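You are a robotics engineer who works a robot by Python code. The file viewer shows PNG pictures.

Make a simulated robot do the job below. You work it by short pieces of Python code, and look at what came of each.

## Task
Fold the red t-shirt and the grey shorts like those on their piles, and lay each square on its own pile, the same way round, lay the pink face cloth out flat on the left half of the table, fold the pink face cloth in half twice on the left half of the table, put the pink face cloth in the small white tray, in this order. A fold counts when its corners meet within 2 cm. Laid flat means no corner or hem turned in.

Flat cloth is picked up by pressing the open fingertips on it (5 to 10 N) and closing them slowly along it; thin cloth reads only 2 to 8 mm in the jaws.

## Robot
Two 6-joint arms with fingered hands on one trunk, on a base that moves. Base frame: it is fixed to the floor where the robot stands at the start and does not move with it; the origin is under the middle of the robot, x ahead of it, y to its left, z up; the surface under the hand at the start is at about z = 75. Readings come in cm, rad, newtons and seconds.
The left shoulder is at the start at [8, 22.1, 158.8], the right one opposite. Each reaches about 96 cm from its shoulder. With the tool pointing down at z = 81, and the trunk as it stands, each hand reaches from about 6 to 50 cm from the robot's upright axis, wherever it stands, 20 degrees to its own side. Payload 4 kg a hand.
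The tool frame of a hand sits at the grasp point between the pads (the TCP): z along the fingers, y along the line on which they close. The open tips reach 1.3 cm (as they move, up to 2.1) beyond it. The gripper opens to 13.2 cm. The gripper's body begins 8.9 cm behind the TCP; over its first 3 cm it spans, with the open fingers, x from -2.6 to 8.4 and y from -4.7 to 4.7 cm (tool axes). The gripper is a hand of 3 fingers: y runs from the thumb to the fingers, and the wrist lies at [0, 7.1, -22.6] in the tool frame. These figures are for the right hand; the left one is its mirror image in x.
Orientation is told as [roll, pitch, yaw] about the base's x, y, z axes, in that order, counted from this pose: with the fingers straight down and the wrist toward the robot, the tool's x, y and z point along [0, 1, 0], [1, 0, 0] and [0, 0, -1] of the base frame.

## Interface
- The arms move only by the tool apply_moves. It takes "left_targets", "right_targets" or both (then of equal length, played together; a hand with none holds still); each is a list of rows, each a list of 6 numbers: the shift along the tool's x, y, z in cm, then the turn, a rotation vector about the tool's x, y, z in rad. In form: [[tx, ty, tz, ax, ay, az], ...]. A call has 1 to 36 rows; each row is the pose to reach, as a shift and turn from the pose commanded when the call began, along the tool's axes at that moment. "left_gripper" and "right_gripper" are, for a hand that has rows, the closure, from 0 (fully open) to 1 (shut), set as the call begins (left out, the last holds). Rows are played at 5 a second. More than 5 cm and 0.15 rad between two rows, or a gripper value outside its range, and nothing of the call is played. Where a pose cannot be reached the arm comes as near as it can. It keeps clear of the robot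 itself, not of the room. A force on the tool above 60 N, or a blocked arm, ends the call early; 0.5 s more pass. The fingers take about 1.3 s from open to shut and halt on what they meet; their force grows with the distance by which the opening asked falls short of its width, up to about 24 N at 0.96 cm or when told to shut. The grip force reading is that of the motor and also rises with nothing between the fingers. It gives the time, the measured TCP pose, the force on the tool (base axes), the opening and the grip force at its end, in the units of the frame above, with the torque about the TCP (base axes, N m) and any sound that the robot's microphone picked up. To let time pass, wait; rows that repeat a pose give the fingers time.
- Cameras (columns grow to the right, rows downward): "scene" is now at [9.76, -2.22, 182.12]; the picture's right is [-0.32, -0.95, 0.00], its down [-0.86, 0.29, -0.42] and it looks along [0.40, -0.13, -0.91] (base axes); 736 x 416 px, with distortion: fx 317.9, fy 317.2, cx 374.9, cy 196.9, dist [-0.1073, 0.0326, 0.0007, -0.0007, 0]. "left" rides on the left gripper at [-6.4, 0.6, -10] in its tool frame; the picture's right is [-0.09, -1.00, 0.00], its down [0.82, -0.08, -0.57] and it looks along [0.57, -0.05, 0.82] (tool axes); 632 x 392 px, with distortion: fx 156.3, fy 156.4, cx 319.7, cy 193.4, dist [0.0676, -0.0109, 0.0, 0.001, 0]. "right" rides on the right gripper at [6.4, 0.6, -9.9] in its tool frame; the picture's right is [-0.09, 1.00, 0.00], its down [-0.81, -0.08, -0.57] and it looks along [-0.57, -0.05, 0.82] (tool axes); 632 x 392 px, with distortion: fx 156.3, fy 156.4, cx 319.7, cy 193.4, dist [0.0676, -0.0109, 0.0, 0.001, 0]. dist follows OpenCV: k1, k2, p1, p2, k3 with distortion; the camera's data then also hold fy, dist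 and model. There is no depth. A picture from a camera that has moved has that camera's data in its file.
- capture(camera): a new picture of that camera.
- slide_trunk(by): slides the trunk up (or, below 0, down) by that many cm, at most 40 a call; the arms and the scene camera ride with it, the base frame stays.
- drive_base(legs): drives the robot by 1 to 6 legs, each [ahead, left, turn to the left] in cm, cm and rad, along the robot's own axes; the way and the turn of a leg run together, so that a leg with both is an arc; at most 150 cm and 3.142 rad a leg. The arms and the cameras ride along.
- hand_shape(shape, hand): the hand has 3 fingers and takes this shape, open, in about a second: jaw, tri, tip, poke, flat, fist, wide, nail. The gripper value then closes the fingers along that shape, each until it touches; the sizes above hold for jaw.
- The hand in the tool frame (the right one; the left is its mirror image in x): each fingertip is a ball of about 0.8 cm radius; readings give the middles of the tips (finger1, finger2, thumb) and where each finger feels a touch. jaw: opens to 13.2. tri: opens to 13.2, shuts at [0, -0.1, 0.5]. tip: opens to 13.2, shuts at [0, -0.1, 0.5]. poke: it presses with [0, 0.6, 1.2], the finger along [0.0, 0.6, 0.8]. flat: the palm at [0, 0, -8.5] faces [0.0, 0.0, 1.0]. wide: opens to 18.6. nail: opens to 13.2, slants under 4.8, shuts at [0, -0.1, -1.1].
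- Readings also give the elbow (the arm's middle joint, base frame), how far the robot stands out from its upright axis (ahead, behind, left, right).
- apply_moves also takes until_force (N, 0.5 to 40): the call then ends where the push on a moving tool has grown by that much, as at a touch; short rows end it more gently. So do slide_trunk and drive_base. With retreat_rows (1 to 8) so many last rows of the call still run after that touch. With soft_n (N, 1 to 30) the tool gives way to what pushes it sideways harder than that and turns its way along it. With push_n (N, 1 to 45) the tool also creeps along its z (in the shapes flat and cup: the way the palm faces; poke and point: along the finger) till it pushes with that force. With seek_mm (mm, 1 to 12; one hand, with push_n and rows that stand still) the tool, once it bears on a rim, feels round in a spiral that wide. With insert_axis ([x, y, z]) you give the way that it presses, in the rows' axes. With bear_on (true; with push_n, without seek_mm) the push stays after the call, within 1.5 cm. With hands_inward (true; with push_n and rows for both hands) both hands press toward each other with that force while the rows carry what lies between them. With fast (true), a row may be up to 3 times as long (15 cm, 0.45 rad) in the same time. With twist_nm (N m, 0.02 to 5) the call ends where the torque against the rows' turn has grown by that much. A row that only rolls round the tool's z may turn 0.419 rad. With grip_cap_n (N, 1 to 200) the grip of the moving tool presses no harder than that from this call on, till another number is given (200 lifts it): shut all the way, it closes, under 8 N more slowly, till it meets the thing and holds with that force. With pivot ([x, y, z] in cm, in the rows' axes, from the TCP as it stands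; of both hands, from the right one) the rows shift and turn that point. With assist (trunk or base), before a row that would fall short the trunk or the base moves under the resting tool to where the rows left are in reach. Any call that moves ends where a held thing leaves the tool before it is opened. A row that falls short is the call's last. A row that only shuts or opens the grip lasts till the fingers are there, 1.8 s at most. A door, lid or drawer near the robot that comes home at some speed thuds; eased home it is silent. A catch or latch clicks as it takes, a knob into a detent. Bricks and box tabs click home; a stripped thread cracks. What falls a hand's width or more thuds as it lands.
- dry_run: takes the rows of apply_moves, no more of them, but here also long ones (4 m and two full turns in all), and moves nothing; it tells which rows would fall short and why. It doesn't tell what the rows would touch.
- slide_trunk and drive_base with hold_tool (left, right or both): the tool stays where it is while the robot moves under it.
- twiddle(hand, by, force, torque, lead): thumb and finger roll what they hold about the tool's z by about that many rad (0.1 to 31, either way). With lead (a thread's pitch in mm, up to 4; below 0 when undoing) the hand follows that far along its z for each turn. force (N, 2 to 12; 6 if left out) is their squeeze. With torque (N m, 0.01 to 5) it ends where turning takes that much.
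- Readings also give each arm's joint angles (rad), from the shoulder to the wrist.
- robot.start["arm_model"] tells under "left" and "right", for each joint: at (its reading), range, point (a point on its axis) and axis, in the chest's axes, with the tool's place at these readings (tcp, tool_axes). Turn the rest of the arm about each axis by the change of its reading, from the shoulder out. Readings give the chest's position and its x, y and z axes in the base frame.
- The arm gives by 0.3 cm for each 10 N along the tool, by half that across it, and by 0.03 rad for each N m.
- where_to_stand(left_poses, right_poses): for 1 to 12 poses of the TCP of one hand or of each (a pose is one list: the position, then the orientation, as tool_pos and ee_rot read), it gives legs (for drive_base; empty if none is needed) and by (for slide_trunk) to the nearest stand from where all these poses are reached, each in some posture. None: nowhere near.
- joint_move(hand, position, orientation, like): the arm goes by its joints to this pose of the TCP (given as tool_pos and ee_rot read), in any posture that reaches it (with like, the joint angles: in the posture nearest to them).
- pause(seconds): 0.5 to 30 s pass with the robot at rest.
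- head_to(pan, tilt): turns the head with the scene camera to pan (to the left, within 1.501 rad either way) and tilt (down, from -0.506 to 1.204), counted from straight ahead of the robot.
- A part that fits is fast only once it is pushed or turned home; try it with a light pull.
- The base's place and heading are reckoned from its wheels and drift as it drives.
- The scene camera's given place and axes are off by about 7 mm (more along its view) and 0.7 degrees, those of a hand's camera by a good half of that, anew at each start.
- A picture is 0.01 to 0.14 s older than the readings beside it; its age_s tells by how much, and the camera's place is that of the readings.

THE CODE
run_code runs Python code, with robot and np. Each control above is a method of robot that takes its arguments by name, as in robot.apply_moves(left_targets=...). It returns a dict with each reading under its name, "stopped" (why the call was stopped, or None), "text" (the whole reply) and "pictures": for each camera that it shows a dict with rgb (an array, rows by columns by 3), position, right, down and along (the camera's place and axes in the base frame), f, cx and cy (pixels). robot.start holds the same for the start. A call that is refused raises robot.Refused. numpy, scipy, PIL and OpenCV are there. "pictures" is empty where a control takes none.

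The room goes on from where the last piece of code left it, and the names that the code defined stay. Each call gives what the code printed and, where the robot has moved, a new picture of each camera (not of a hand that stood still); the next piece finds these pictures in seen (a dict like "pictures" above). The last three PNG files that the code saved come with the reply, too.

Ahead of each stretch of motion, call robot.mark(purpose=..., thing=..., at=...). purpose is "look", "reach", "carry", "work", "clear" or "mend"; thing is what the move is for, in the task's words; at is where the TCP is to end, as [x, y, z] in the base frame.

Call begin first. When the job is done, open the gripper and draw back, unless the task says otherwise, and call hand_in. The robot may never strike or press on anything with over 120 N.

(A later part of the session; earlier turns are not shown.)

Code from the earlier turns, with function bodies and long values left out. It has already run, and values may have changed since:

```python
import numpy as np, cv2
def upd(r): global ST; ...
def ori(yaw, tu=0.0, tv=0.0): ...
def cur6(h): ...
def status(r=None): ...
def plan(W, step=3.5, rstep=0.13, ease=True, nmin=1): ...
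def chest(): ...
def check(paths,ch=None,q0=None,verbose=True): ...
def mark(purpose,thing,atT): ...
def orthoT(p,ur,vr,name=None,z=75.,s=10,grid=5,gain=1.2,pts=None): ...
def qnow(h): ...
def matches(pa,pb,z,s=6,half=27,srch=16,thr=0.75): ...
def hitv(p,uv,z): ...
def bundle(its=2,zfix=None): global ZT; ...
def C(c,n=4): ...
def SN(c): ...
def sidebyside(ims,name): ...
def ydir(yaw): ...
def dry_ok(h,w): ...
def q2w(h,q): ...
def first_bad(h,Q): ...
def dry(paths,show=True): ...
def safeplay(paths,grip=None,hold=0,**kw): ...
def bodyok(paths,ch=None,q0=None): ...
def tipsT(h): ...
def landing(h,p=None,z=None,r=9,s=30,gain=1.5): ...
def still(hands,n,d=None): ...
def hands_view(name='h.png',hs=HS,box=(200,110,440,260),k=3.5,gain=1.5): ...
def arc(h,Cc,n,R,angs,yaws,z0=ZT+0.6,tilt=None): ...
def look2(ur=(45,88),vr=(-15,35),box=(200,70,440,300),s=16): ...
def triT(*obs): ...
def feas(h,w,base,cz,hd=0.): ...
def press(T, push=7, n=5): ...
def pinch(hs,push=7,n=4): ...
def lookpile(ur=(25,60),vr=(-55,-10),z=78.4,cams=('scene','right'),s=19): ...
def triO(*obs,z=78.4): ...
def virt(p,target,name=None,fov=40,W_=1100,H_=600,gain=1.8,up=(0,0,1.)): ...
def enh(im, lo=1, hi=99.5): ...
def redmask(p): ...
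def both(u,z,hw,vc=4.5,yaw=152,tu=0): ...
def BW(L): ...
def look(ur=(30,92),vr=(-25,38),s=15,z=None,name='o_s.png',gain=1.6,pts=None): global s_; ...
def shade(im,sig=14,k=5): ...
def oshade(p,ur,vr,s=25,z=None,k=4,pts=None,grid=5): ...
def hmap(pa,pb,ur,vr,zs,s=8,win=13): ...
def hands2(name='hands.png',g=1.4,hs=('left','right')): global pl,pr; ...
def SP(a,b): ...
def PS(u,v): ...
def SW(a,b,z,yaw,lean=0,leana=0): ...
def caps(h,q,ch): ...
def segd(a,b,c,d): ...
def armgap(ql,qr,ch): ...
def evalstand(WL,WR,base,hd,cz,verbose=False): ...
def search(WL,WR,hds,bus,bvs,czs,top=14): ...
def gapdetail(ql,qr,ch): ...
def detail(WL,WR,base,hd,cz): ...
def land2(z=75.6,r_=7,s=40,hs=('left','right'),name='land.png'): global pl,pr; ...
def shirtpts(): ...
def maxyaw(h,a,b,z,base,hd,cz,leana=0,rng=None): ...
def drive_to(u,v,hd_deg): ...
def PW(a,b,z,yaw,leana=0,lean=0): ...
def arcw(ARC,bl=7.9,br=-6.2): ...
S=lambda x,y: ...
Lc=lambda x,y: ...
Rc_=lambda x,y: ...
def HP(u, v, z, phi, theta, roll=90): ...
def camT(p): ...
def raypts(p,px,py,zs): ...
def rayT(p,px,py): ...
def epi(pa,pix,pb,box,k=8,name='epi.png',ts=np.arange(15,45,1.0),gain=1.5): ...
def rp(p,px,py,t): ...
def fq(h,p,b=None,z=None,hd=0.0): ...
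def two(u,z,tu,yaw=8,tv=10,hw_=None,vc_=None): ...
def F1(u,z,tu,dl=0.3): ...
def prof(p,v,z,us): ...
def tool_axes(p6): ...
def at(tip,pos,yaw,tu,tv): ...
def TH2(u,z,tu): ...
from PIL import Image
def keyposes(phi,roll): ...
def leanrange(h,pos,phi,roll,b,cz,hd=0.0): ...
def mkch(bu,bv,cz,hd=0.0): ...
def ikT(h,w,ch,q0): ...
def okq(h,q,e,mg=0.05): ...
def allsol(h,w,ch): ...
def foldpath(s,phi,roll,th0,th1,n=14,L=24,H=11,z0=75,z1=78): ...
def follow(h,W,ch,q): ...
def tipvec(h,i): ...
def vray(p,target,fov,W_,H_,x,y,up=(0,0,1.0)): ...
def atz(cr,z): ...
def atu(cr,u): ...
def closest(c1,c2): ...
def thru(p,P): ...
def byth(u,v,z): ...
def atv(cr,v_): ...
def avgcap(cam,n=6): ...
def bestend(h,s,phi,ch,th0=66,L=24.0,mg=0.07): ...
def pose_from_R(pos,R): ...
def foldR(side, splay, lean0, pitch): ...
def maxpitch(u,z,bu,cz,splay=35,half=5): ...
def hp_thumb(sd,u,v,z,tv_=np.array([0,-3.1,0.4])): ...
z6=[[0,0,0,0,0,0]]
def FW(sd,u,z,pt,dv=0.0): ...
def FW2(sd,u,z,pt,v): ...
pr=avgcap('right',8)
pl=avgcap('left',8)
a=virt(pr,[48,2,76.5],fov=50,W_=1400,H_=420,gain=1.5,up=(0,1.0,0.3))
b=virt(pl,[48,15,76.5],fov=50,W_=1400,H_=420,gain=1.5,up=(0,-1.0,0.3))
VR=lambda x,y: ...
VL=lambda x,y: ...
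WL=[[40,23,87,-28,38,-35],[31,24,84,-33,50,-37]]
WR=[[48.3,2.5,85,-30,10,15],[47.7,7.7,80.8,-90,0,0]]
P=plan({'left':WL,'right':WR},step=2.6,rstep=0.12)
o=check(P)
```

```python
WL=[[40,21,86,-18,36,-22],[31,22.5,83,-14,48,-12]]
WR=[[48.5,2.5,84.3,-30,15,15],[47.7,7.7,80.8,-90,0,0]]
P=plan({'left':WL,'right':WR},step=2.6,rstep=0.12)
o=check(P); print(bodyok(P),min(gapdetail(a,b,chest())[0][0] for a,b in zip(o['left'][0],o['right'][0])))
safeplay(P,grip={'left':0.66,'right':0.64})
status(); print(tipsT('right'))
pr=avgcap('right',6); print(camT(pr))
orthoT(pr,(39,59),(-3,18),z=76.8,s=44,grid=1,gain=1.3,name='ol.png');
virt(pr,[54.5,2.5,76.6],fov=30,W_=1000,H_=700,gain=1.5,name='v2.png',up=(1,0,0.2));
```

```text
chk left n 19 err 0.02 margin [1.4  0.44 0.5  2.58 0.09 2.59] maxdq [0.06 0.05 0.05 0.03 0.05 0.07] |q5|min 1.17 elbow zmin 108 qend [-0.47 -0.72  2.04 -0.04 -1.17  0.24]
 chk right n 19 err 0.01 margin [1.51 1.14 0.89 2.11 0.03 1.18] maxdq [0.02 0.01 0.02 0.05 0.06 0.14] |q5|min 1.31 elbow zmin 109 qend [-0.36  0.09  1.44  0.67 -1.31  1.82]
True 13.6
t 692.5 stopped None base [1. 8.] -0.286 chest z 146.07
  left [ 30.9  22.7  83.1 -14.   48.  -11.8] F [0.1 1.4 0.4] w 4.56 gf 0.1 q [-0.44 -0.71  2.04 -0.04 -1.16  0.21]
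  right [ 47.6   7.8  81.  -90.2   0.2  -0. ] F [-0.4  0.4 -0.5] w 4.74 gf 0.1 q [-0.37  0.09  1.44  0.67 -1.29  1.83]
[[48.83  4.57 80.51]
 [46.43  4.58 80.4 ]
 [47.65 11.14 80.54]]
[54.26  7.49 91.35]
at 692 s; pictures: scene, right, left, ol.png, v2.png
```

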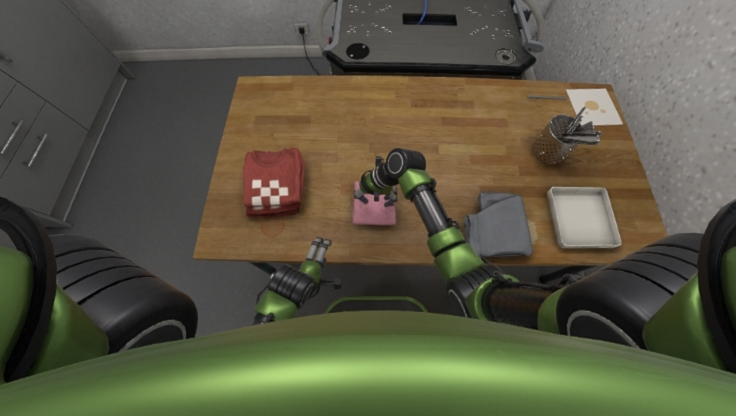

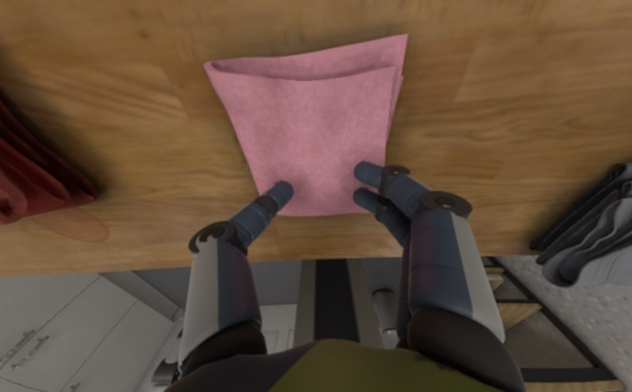

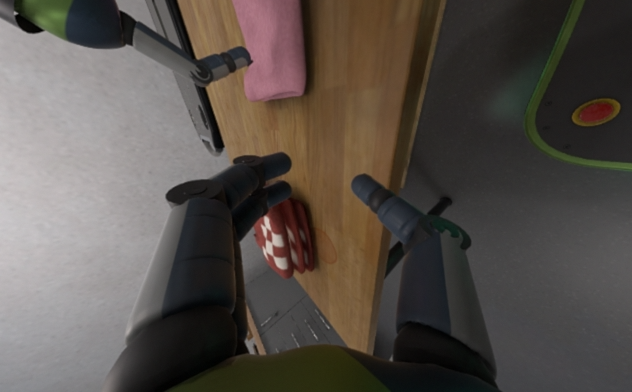

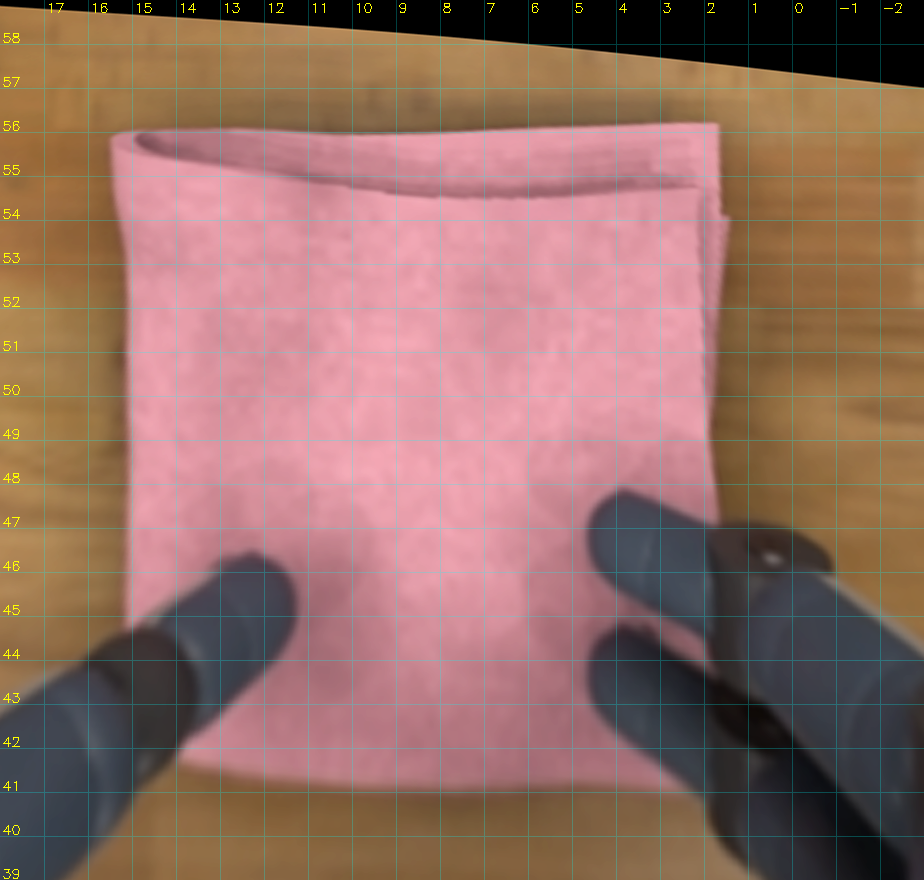

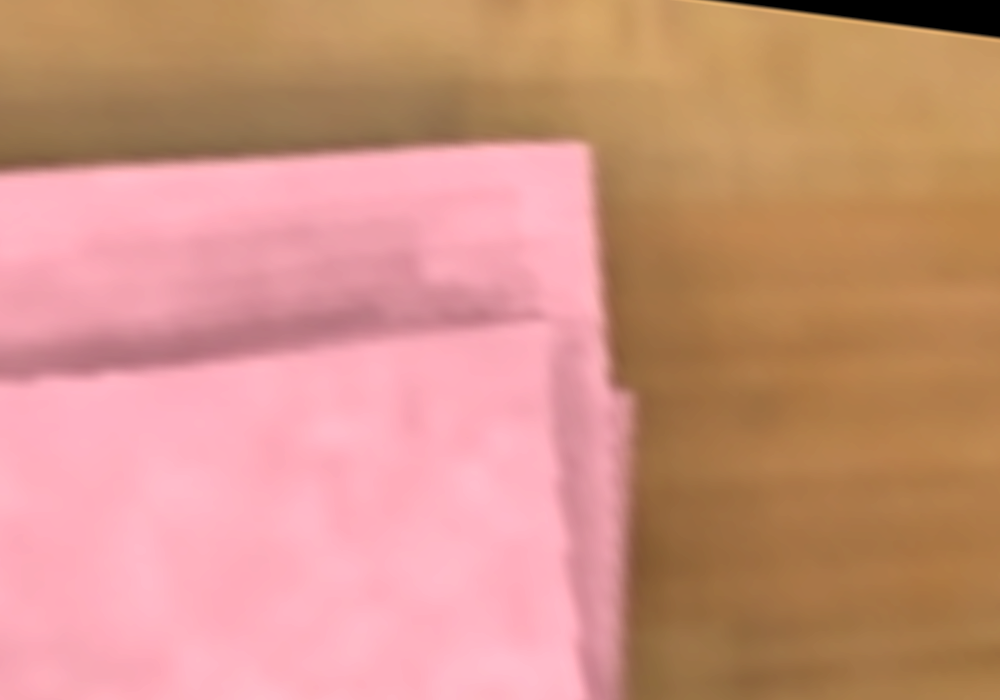

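```python
P=plan({'right':[[47.6,7.8,79.2,-90,0,0]]},step=1.0); safeplay(P)
rows=[[0,0,0.25*(i+1),0,0,0] for i in range(9)]
r=robot.apply_moves(right_targets=rows,until_force=3.0); upd(r)
print(r['stopped']); print(tipsT('right')); print([l for l in r['text'].split('\n') if 'right' in l and ('force' in l or 'touch' in l or 'torque' in l)])
pr=C('right'); orthoT(pr,(39,59),(-3,18),z=76.8,s=36,grid=2,gain=1.3,name='ol.png');
z0=cur6('right')[2]-0.05
P=plan({'right':[[47.6,8.0,z0,-30,0,0],[47.3,8.3,z0,30,0,0],[44.5,8.5,z0,72,0,0],[36.6,8.6,z0,86.8,0,0]]},step=1.5,rstep=0.13)
o=check(P); print(len(P['right']), min(gapdetail(qnow('left'),b,chest())[0][0] for b in o['right'][0]))
```

```text
stopped in row 8 (right hand): the force on the tool changed by as much as was asked; the commanded pose now lies on the row's line, as far along as the tool got
[[48.85  4.6  77.4 ]
 [46.45  4.61 77.28]
 [47.66 11.16 77.42]]
['right_wrist_force: [-0.3, 0.2, 1.8]', 'right_torque: [-0.01, 0.03, 0.03]', 'right_grip_force: 0.0', "stopped in row 8 (right hand): the force on the tool changed by as much as was asked; the commanded pose now lies on the row's line, as far along as the tool got"]
 chk right n 29 err 0.00 margin [1.05 1.24 0.81 2.15 0.02 1.29] maxdq [0.03 0.05 0.07 0.08 0.08 0.11] |q5|min 1.22 elbow zmin 109 qend [-0.81  0.09  1.34 -0.46 -1.96 -0.77]
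29 6.4
at 696 s; pictures: scene, right, ol.png
```

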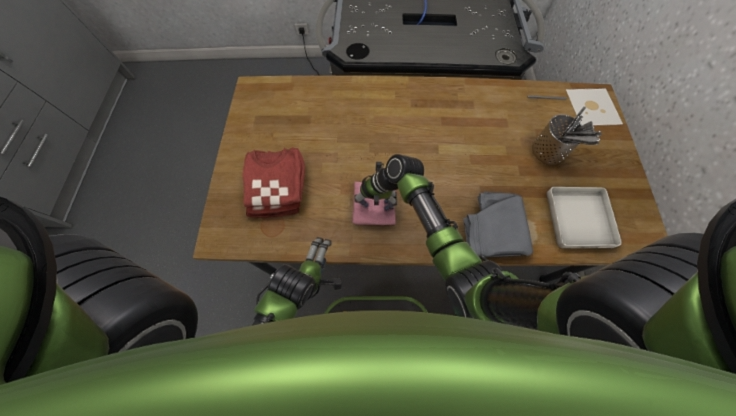

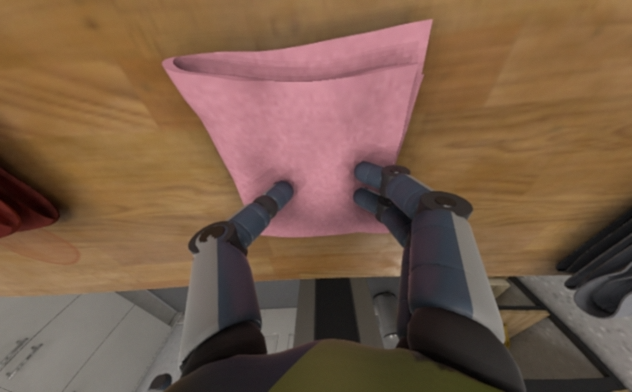

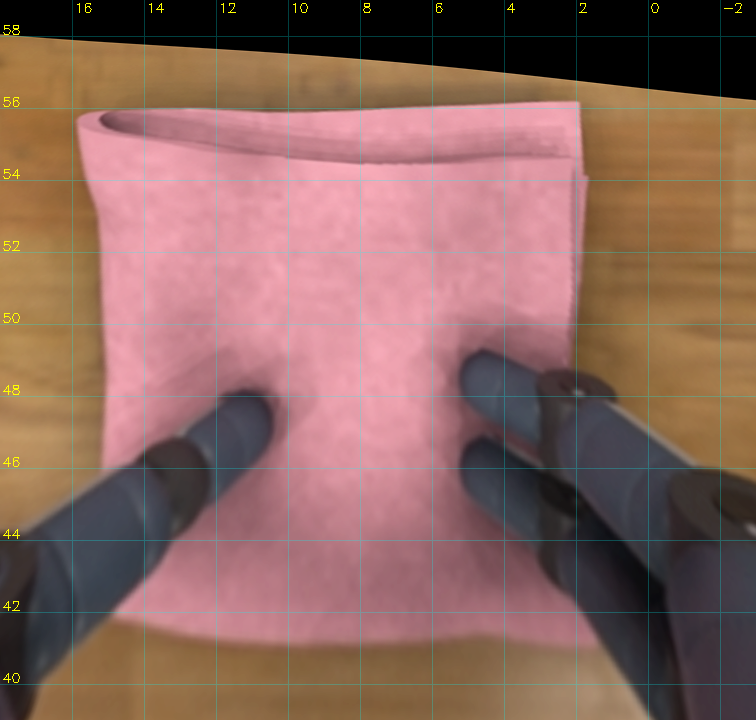

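```python
mark('mend','pink face cloth, turn its open end to the table edge',[36.6,8.6,z0])
safeplay(P,push_n=3)
status(); print(tipsT('right'))
pr=avgcap('right',4); print(camT(pr))
orthoT(pr,(25,46),(-2,19),z=76.4,s=40,grid=1,gain=1.3,name='ol.png');
look((22,50),(-4,22),26,z=76.4)
```

```text
t 702.0 stopped None base [1. 8.] -0.286 chest z 146.07
  left [ 30.9  22.7  83.1 -14.   48.  -11.9] F [ 0.4 -0.2 -0.1] w 4.56 gf 0.0 q [-0.44 -0.71  2.04 -0.04 -1.16  0.21]
  right [36.5  8.5 77.7 87.  -0.7  0.3] F [ 1.1 -0.1  2.8] w 4.65 gf 0.1 q [-0.81  0.09  1.33 -0.46 -1.95 -0.77]
[[35.5  11.76 77.32]
 [37.87 11.58 77.27]
 [36.41  5.24 77.2 ]]
[29.91  8.94 88.04]
at 702 s; pictures: scene, right, ol.png, o_s.png
```

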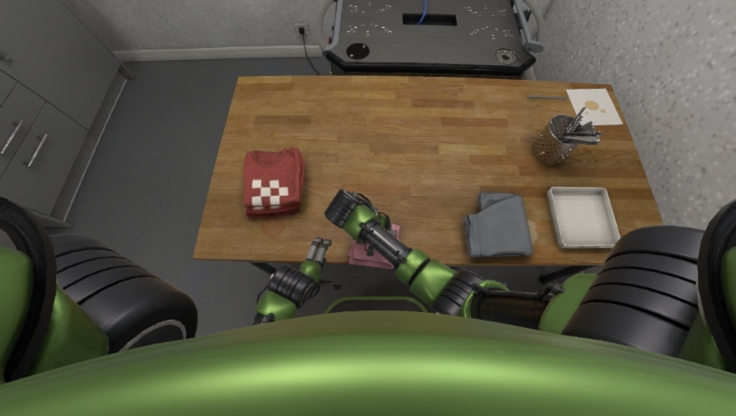

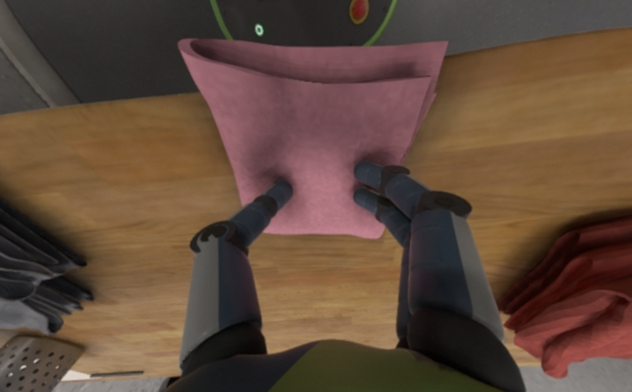

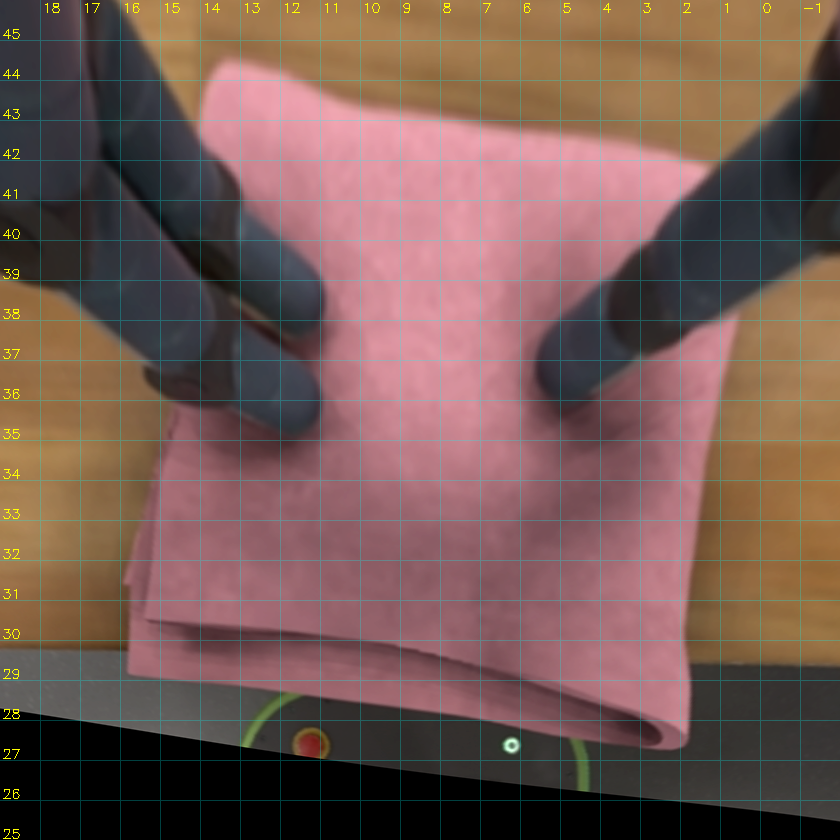

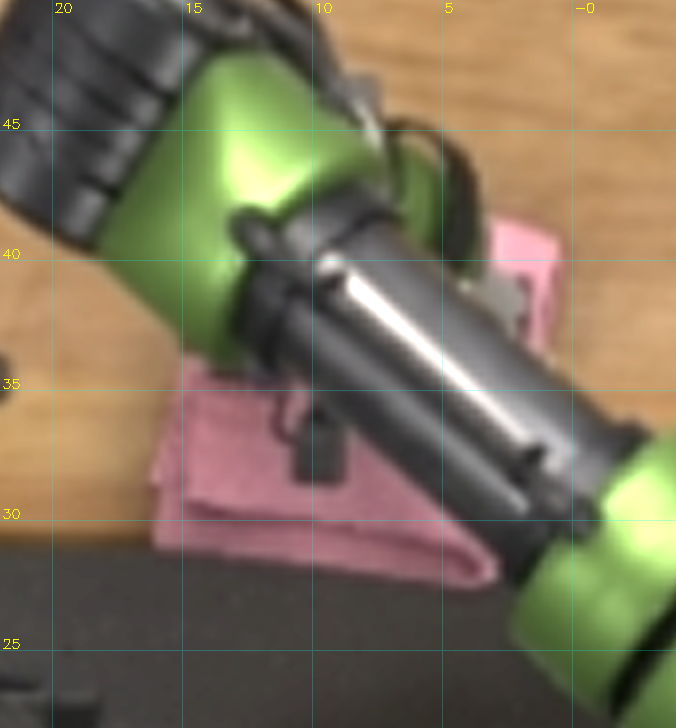

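```python
z0=cur6('right')[2]
P=plan({'right':[[36.7,8.6,z0,93.7,0,0]]},step=0.6,rstep=0.04)
safeplay(P,push_n=3)
P=plan({'right':[[36.7,8.4,z0+3,93,0,0]]},step=1.2)
o=check(P); safeplay(P)
status()
pr=avgcap('right',4); print(camT(pr)); prTop=pr
orthoT(pr,(25,46),(-2,19),z=76.4,s=40,grid=1,gain=1.4,name='ol.png');
```

```text
chk right n 4 err 0.01 margin [1.04 1.21 1.09 2.33 0.01 2.09] maxdq [0.01 0.01 0.04 0.   0.03 0.02] |q5|min 1.91 elbow zmin 109 qend [-0.82  0.06  1.47 -0.53 -2.   -0.91]
t 704.8 stopped None base [1. 8.] -0.286 chest z 145.97
  left [ 30.9  22.7  83.1 -14.   48.  -11.9] F [ 0.6  0.6 -0.2] w 4.56 gf 0.1 q [-0.44 -0.71  2.04 -0.04 -1.16  0.21]
  right [36.7  8.4 80.7 92.9  0.2  0.1] F [-0.2 -0.8  0. ] w 4.72 gf 0.0 q [-0.83  0.06  1.46 -0.53 -1.99 -0.9 ]
[29.93  8.16 91.01]
at 705 s; pictures: scene, right, ol.png
```

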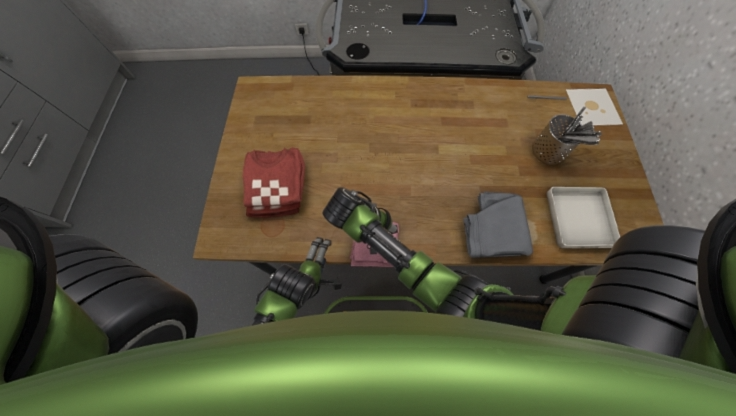

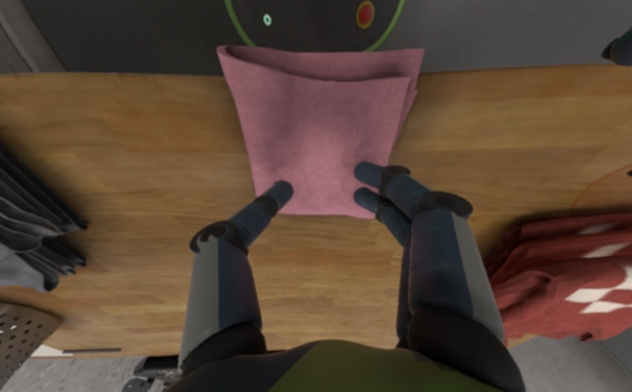

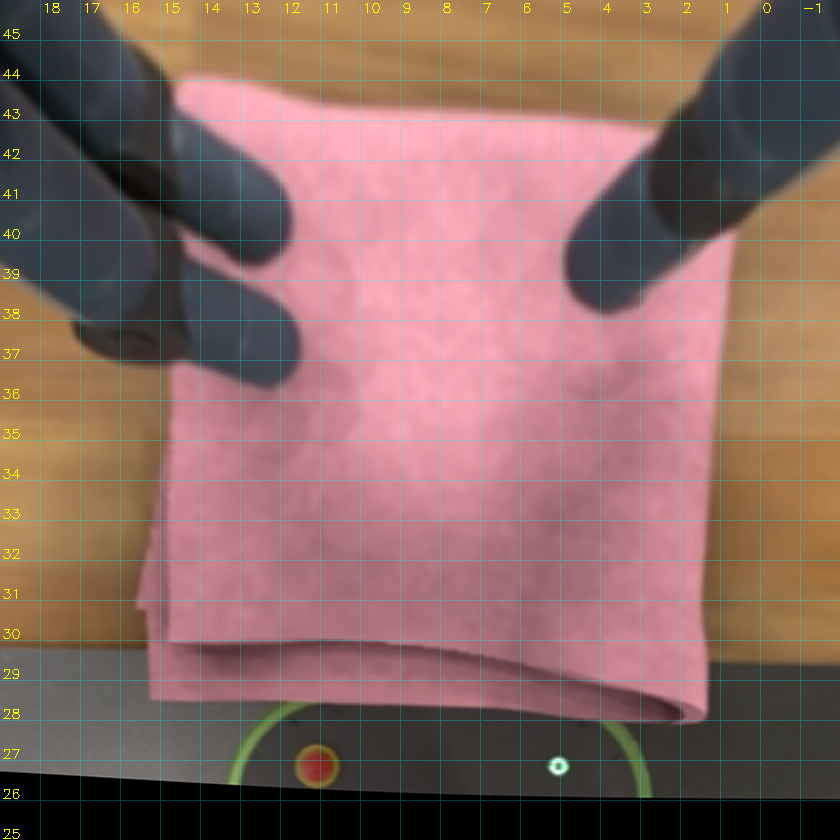

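```python
mark('reach','pink face cloth, flap corners',[25.5,2.3,76.3])
drive_to(-6.5,8.3,0)
pLs=hp_thumb(1,24.8,15.6,73.4); pRs=hp_thumb(-1,24.5,1.7,73.4)
WL=[[23.8,19,79.5,-26,52,-27],pLs]
WR=[[26.3,4.5,80.8,62,26,19],pRs]
P=plan({'left':WL,'right':WR},step=2.4,rstep=0.12)
o=check(P); print(bodyok(P), min(gapdetail(a,b,chest())[0][0] for a,b in zip(o['left'][0],o['right'][0])))
for w in P['right']:
    R_=ori(*w[3:6]); t=[np.array(w[:3])+R_@np.array(x) for x in ([1.2,3.2,.5],[-1.2,3.2,.5],[0,-3.2,.4])]
    print(np.round(np.array(t).ravel(),1))
```

```text
leg [-7.76  0.06  0.  ]
 chk left n 15 err 0.02 margin [1.38 0.44 0.53 2.76 0.85 2.81] maxdq [0.01 0.02 0.03 0.01 0.05 0.04] |q5|min 0.59 elbow zmin 112 qend [-0.49 -0.57  1.62  0.1  -0.59 -0.19]
 chk right n 15 err 0.01 margin [1.05 0.58 0.68 2.35 0.01 2.15] maxdq [0.04 0.06 0.07 0.07 0.18 0.11] |q5|min 0.58 elbow zmin 108 qend [-0.55 -0.57  1.62  0.05 -0.58 -0.09]
True 6.3
[27.4 11.4 80.2 29.8 11.4 80.2 28.7  5.  80.2]
[27.2 10.9 80.3 29.6 10.7 80.5 28.1  4.4 80.1]
[27.1 10.3 80.5 29.4  9.9 80.8 27.4  3.8 79.9]
[27.   9.7 80.7 29.3  9.2 81.2 26.8  3.3 79.7]
[26.9  9.2 81.  29.1  8.4 81.5 26.3  2.8 79.5]
[26.8  8.6 81.2 28.9  7.6 81.8 25.8  2.5 79.3]
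[26.7  8.1 81.5 28.7  6.9 82.1 25.5  2.2 79. ]
[26.6  7.5 81.8 28.6  6.2 82.3 25.2  1.9 78.7]
[26.5  7.  81.8 28.4  5.5 82.3 24.9  1.8 78.2]
[26.4  6.4 81.6 28.2  4.8 82.  24.7  1.6 77.5]
[26.3  5.8 81.2 27.9  4.1 81.5 24.6  1.6 76.5]
[26.2  5.3 80.6 27.7  3.4 80.9 24.5  1.6 75.5]
[26.   4.7 79.9 27.5  2.8 80.1 24.4  1.6 74.5]
[25.9  4.3 79.4 27.3  2.4 79.4 24.5  1.6 73.6]
[25.9  4.1 79.2 27.3  2.2 79.2 24.5  1.7 73.3]
at 707 s; pictures: scene, right, left
```

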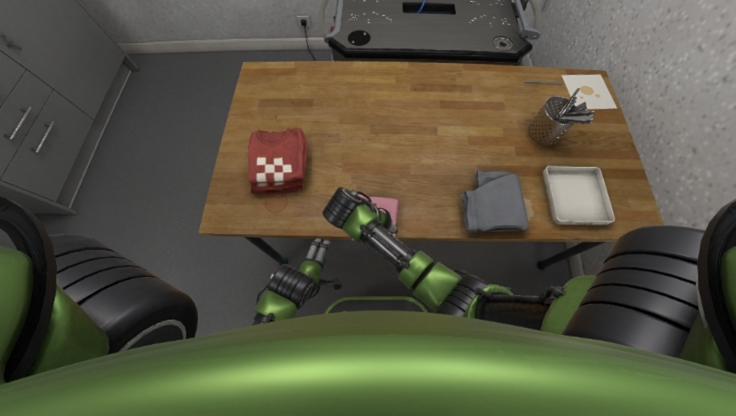

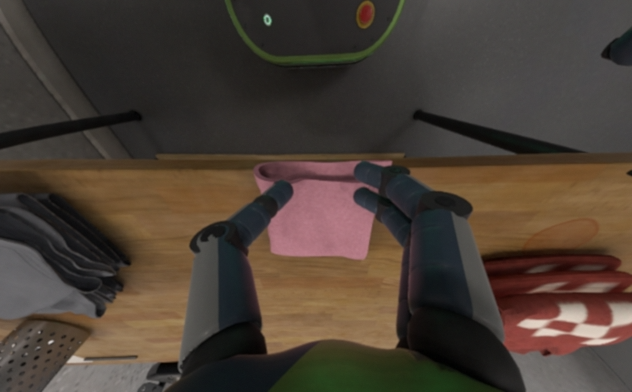

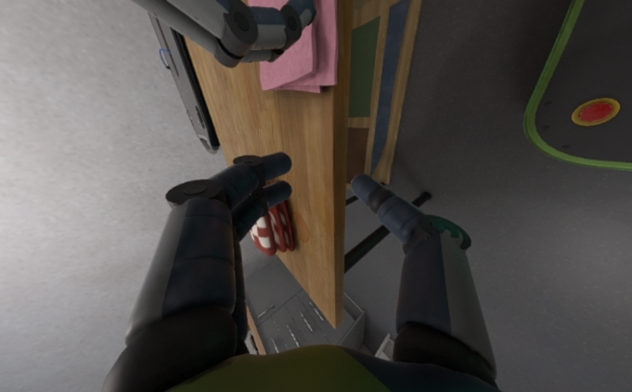

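```python
pRs=hp_thumb(-1,24.1,1.5,73.8); pLs=hp_thumb(1,24.6,15.7,73.5)
WL=[[23.8,19,79.5,-26,52,-27],pLs]
WR=[[26.1,4.4,80.9,62,26,19],pRs]
P=plan({'left':WL,'right':WR},step=2.4,rstep=0.12)
safeplay(P,grip={'left':0.64,'right':0.62})
status()
pl=avgcap('left',3); pr=avgcap('right',3)
a=virt(pl,[29,10,76.3],fov=70,W_=1300,H_=520,gain=1.5); b=virt(pr,[29,7,76.3],fov=70,W_=1300,H_=520,gain=1.5)
Image.fromarray(np.vstack([a,b])).save('v2.png')
look((22,50),(-4,22),26,z=76.4)
```

```text
t 711.0 stopped None base [-7.1  8.1] -0.288 chest z 146.08
  left [ 25.2  15.2  76.7 -34.9  54.8 -38.2] F [-0.7 -0.4  0.2] w 4.77 gf 0.1 q [-0.48 -0.57  1.62  0.1  -0.58 -0.19]
  right [24.7  2.  76.8 34.8 54.9 38.3] F [ 0.9 -0.2  0.1] w 4.91 gf 0.1 q [-0.56 -0.58  1.62  0.04 -0.57 -0.08]
at 711 s; pictures: scene, right, left, v2.png, o_s.png
```

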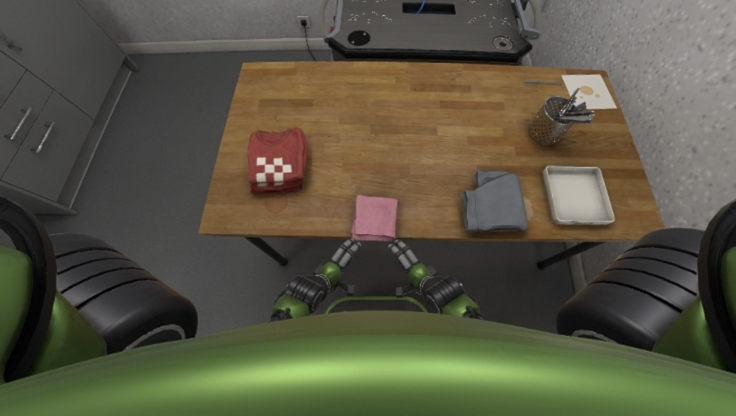

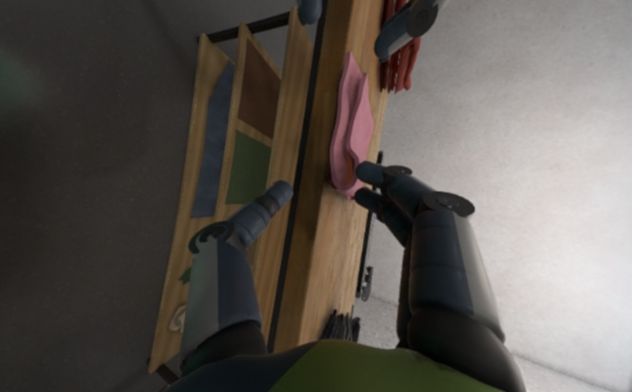

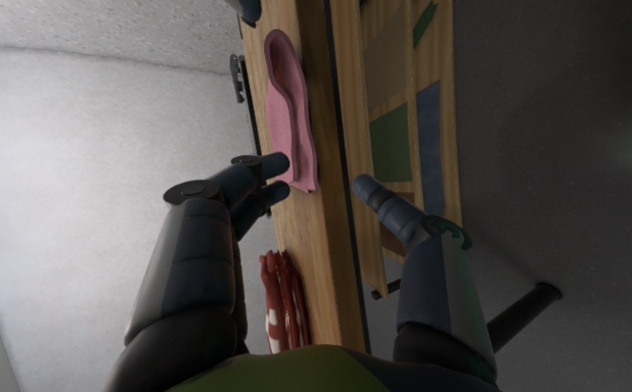

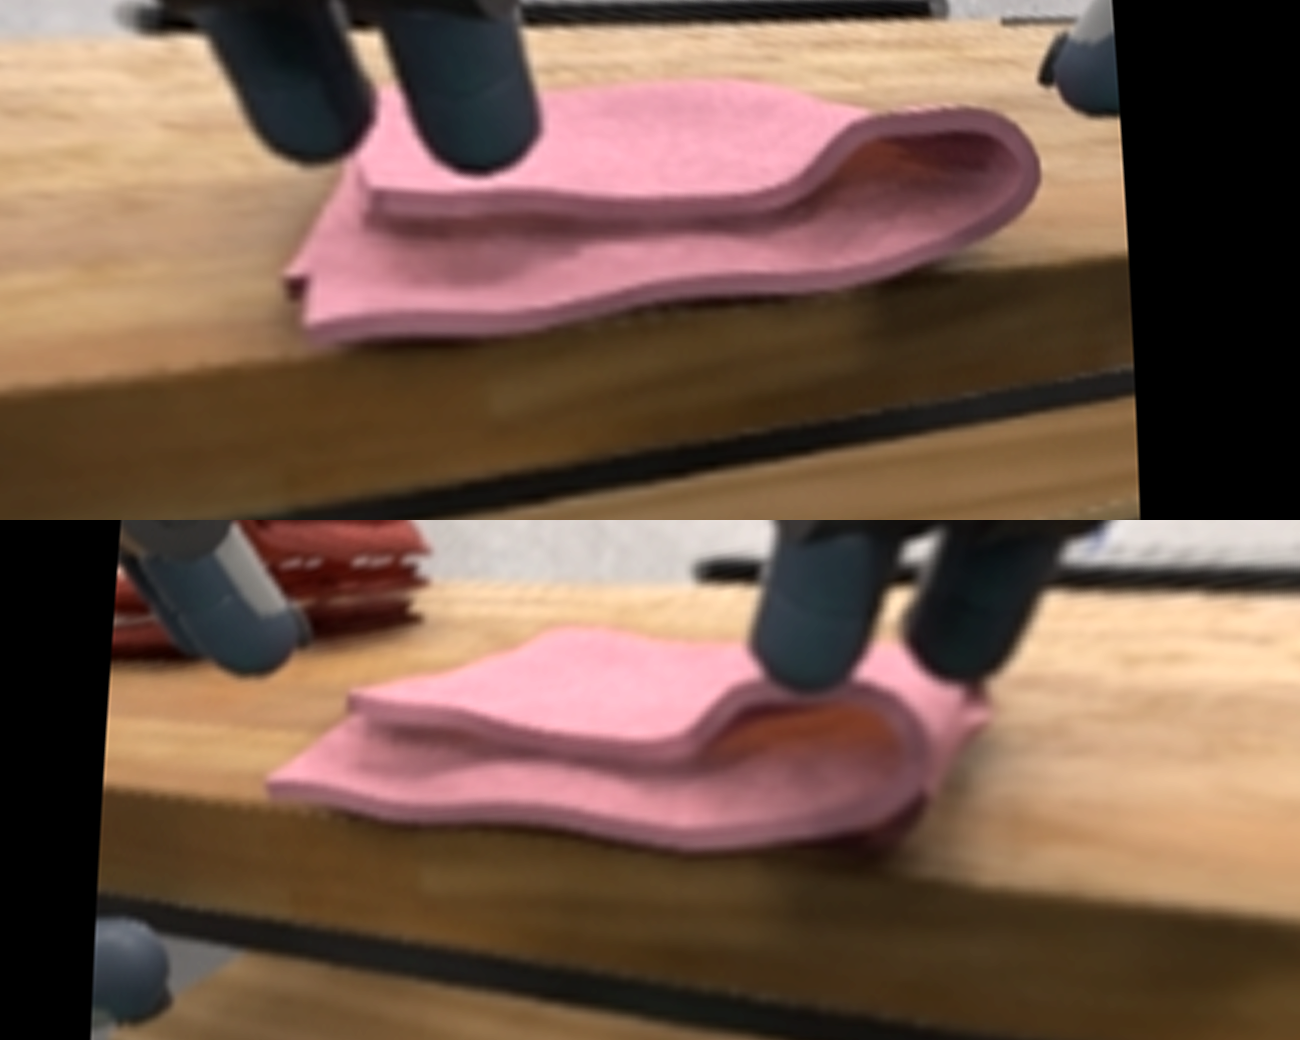

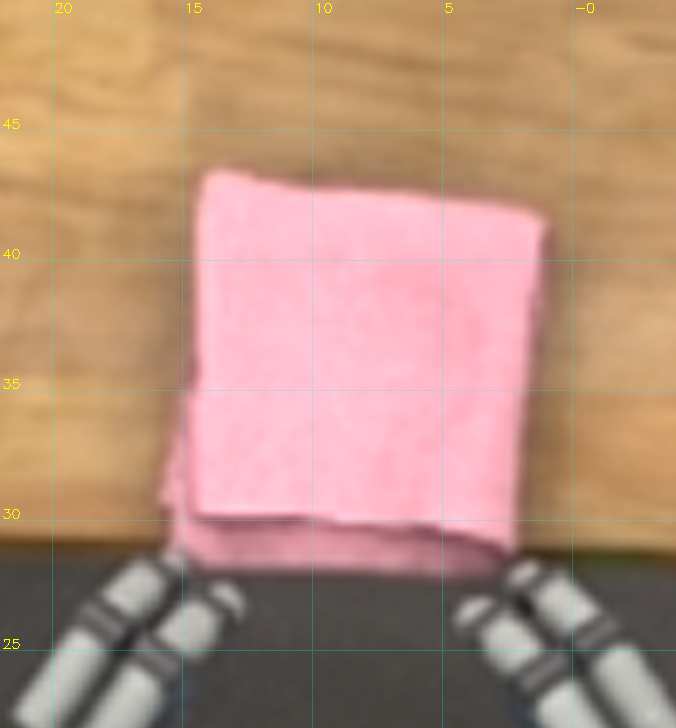

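```python
tv_=np.array([0,-3.3,0.4])
WL=[hp_thumb(1,26.6,14.6,73.7,tv_),hp_thumb(1,28.45,13.8,74.1,tv_),hp_thumb(1,28.55,13.75,75.6,tv_),hp_thumb(1,28.85,13.75,76.1,tv_),hp_thumb(1,29.3,13.75,76.25,tv_)]
WR=[hp_thumb(-1,26.2,2.8,74.2,tv_),hp_thumb(-1,28.0,3.8,74.7,tv_),hp_thumb(-1,28.2,3.8,75.7,tv_),hp_thumb(-1,28.55,3.8,76.15,tv_),hp_thumb(-1,28.95,3.8,76.4,tv_)]
mark('reach','pink face cloth, flap corners',WR[-1][:3])
P=plan({'left':WL,'right':WR},step=0.75)
o=check(P); print(min(gapdetail(a,b,chest())[0][0] for a,b in zip(o['left'][0],o['right'][0])))
safeplay(P,until_force=5)
status(); print(tipsT('left'),tipsT('right'))
pl=C('left'); pr=C('right')
a=virt(pl,[29,12,77.3],fov=70,W_=1300,H_=560,gain=1.5); b=virt(pr,[29,5.5,77.3],fov=70,W_=1300,H_=560,gain=1.5)
Image.fromarray(np.vstack([a,b])).save('v2.png')
look((22,50),(-4,22),26,z=77)
```

```text
chk left n 12 err 0.01 margin [1.38 0.58 0.88 2.75 1.28 2.78] maxdq [0.01 0.01 0.03 0.01 0.02 0.01] |q5|min 0.58 elbow zmin 111 qend [-0.45 -0.5   1.69  0.11 -0.73 -0.22]
 chk right n 12 err 0.01 margin [1.31 0.57 0.87 2.79 1.28 2.86] maxdq [0.01 0.01 0.02 0.01 0.02 0.02] |q5|min 0.57 elbow zmin 111 qend [-0.51 -0.5   1.69  0.07 -0.73 -0.14]
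3.4
t 714.5 stopped None base [-7.1  8.1] -0.288 chest z 146.08
  left [ 30.   13.3  79.5 -34.9  54.8 -38.3] F [0.8 0.2 0.3] w 4.77 gf 0.1 q [-0.45 -0.5   1.68  0.11 -0.72 -0.23]
  right [29.8  4.4 79.6 34.9 54.8 38.5] F [ 0.2  0.7 -0.4] w 4.91 gf 0.0 q [-0.52 -0.49  1.68  0.07 -0.72 -0.13]
[[30.69 11.29 82.27]
 [32.03 13.24 82.24]
 [29.24 13.81 76.4 ]] [[30.52  6.35 82.53]
 [31.83  4.42 82.5 ]
 [28.98  3.85 76.37]]
at 715 s; pictures: scene, right, left, v2.png, o_s.png
```

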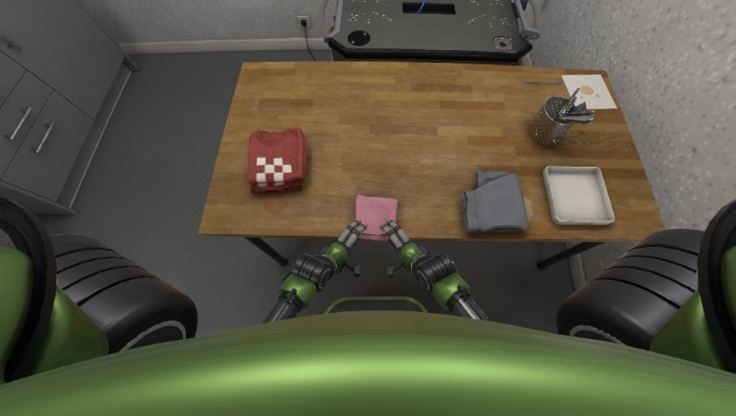

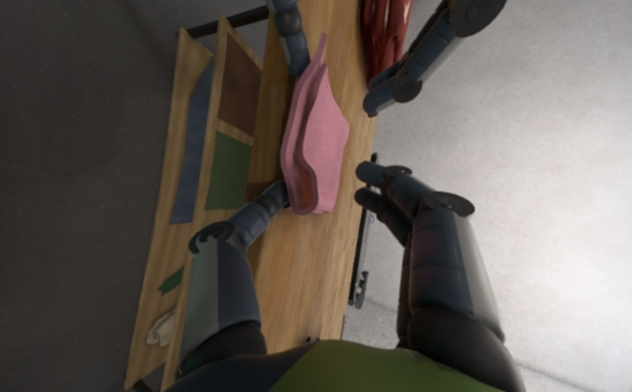

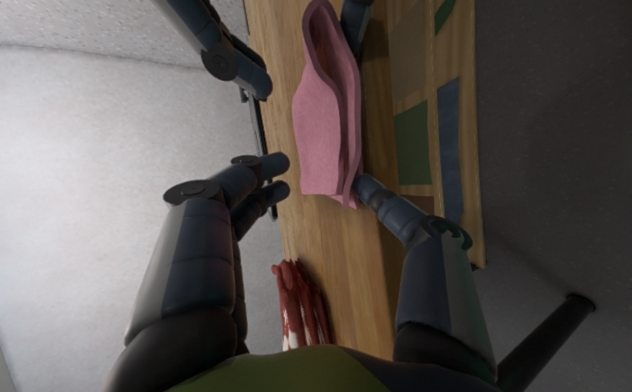

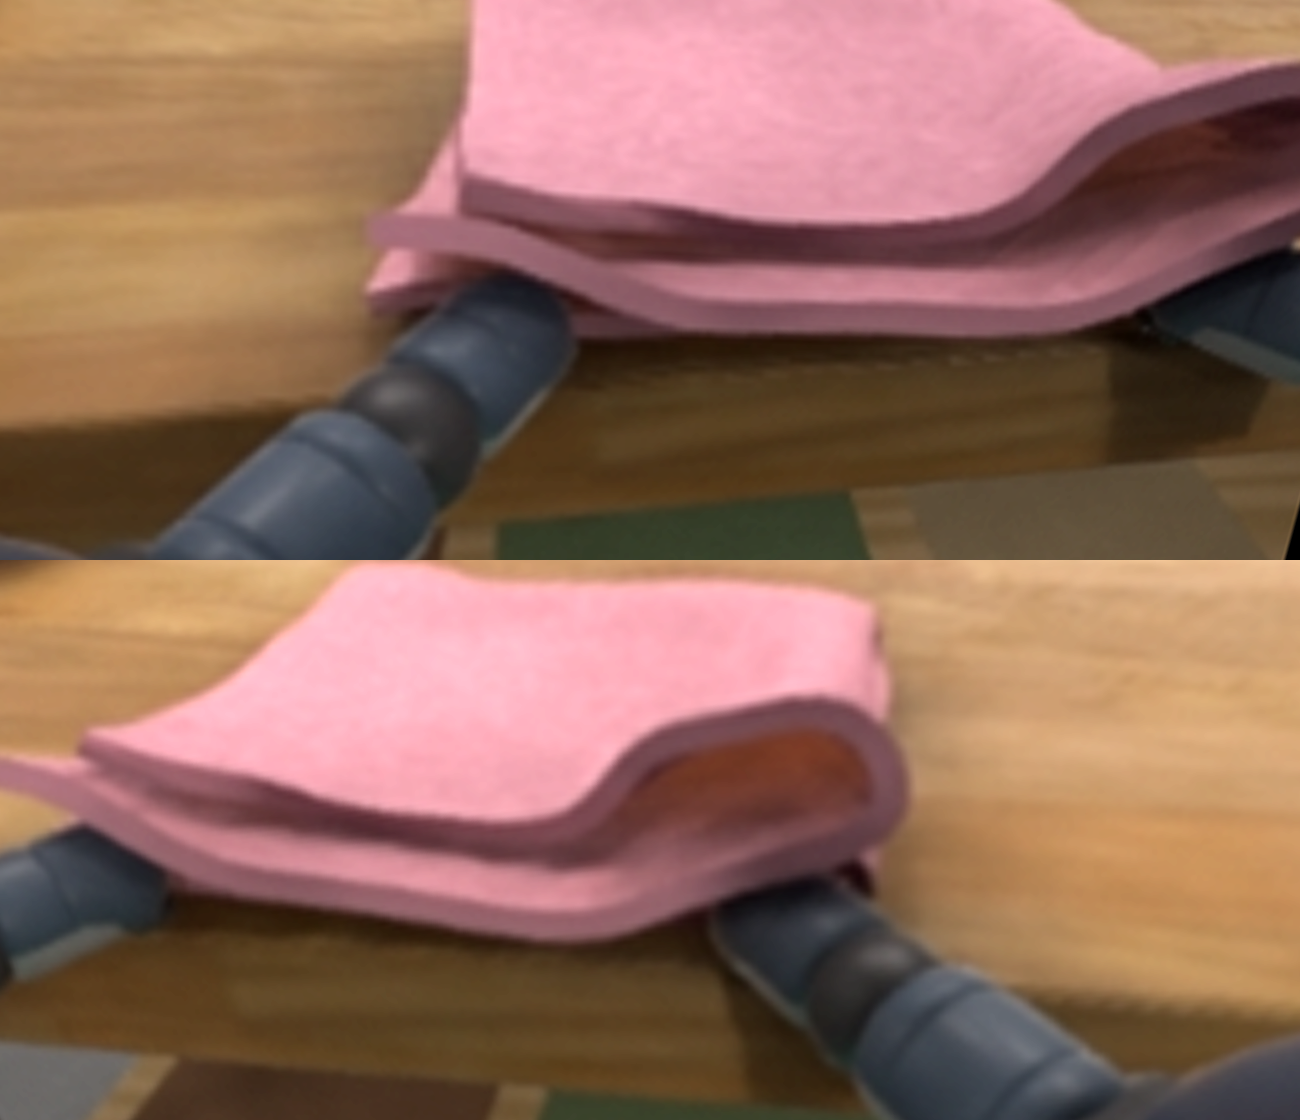

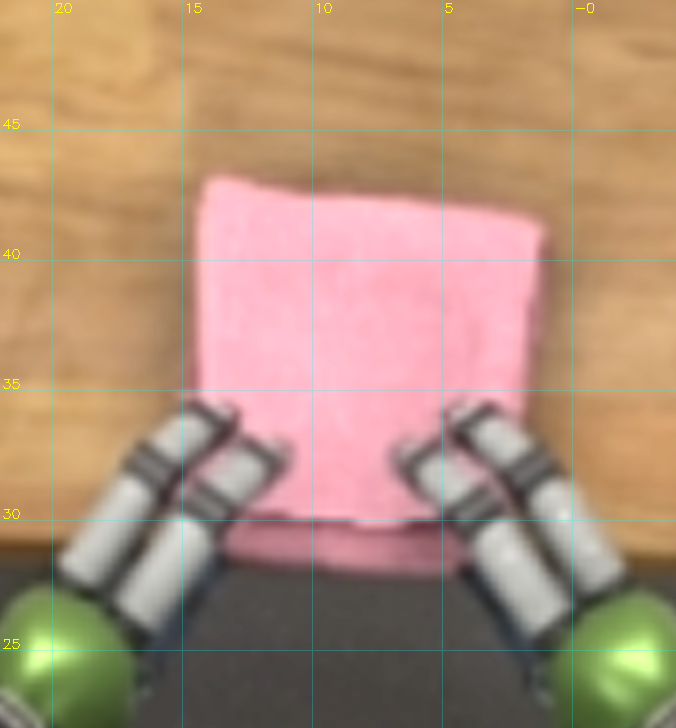

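```python
rows=[[0,-0.42*(i+1),0.07*(i+1),0,0,0] for i in range(4)]+[[0,-1.68,0.28,0,0,0]]*3
r=robot.apply_moves(left_targets=rows,right_targets=rows,left_gripper=1.0,right_gripper=1.0,grip_cap_n=7.5); upd(r)
r=robot.apply_moves(left_targets=z6,right_targets=z6,left_gripper=1.0,right_gripper=1.0,grip_cap_n=200); upd(r)
status(); print(tipsT('left'),tipsT('right'))
pl=C('left'); pr=C('right')
a=virt(pl,[29.5,12,77.6],fov=70,W_=1300,H_=560,gain=1.5); b=virt(pr,[29.5,5.5,77.6],fov=70,W_=1300,H_=560,gain=1.5)
Image.fromarray(np.vstack([a,b])).save('v2.png')
look((22,50),(-4,22),26,z=77)
```

```text
t 717.2 stopped None base [-7.1  8.1] -0.288 chest z 146.08
  left [ 29.8  13.6  77.7 -34.8  54.9 -38.1] F [-0.8 -0.1  0. ] w 0.01 gf 24.1 q [-0.44 -0.48  1.61  0.12 -0.67 -0.24]
  right [29.4  4.1 77.9 34.9 54.8 38.5] F [-0.1 -0.5  0.2] w 0.02 gf 23.7 q [-0.51 -0.48  1.62  0.08 -0.67 -0.15]
[[29.73 12.15 77.94]
 [31.12 14.18 78.  ]
 [29.89 13.51 76.73]] [[29.39  5.58 78.39]
 [30.88  3.68 78.69]
 [29.43  4.13 76.97]]
at 717 s; pictures: scene, right, left, v2.png, o_s.png
```

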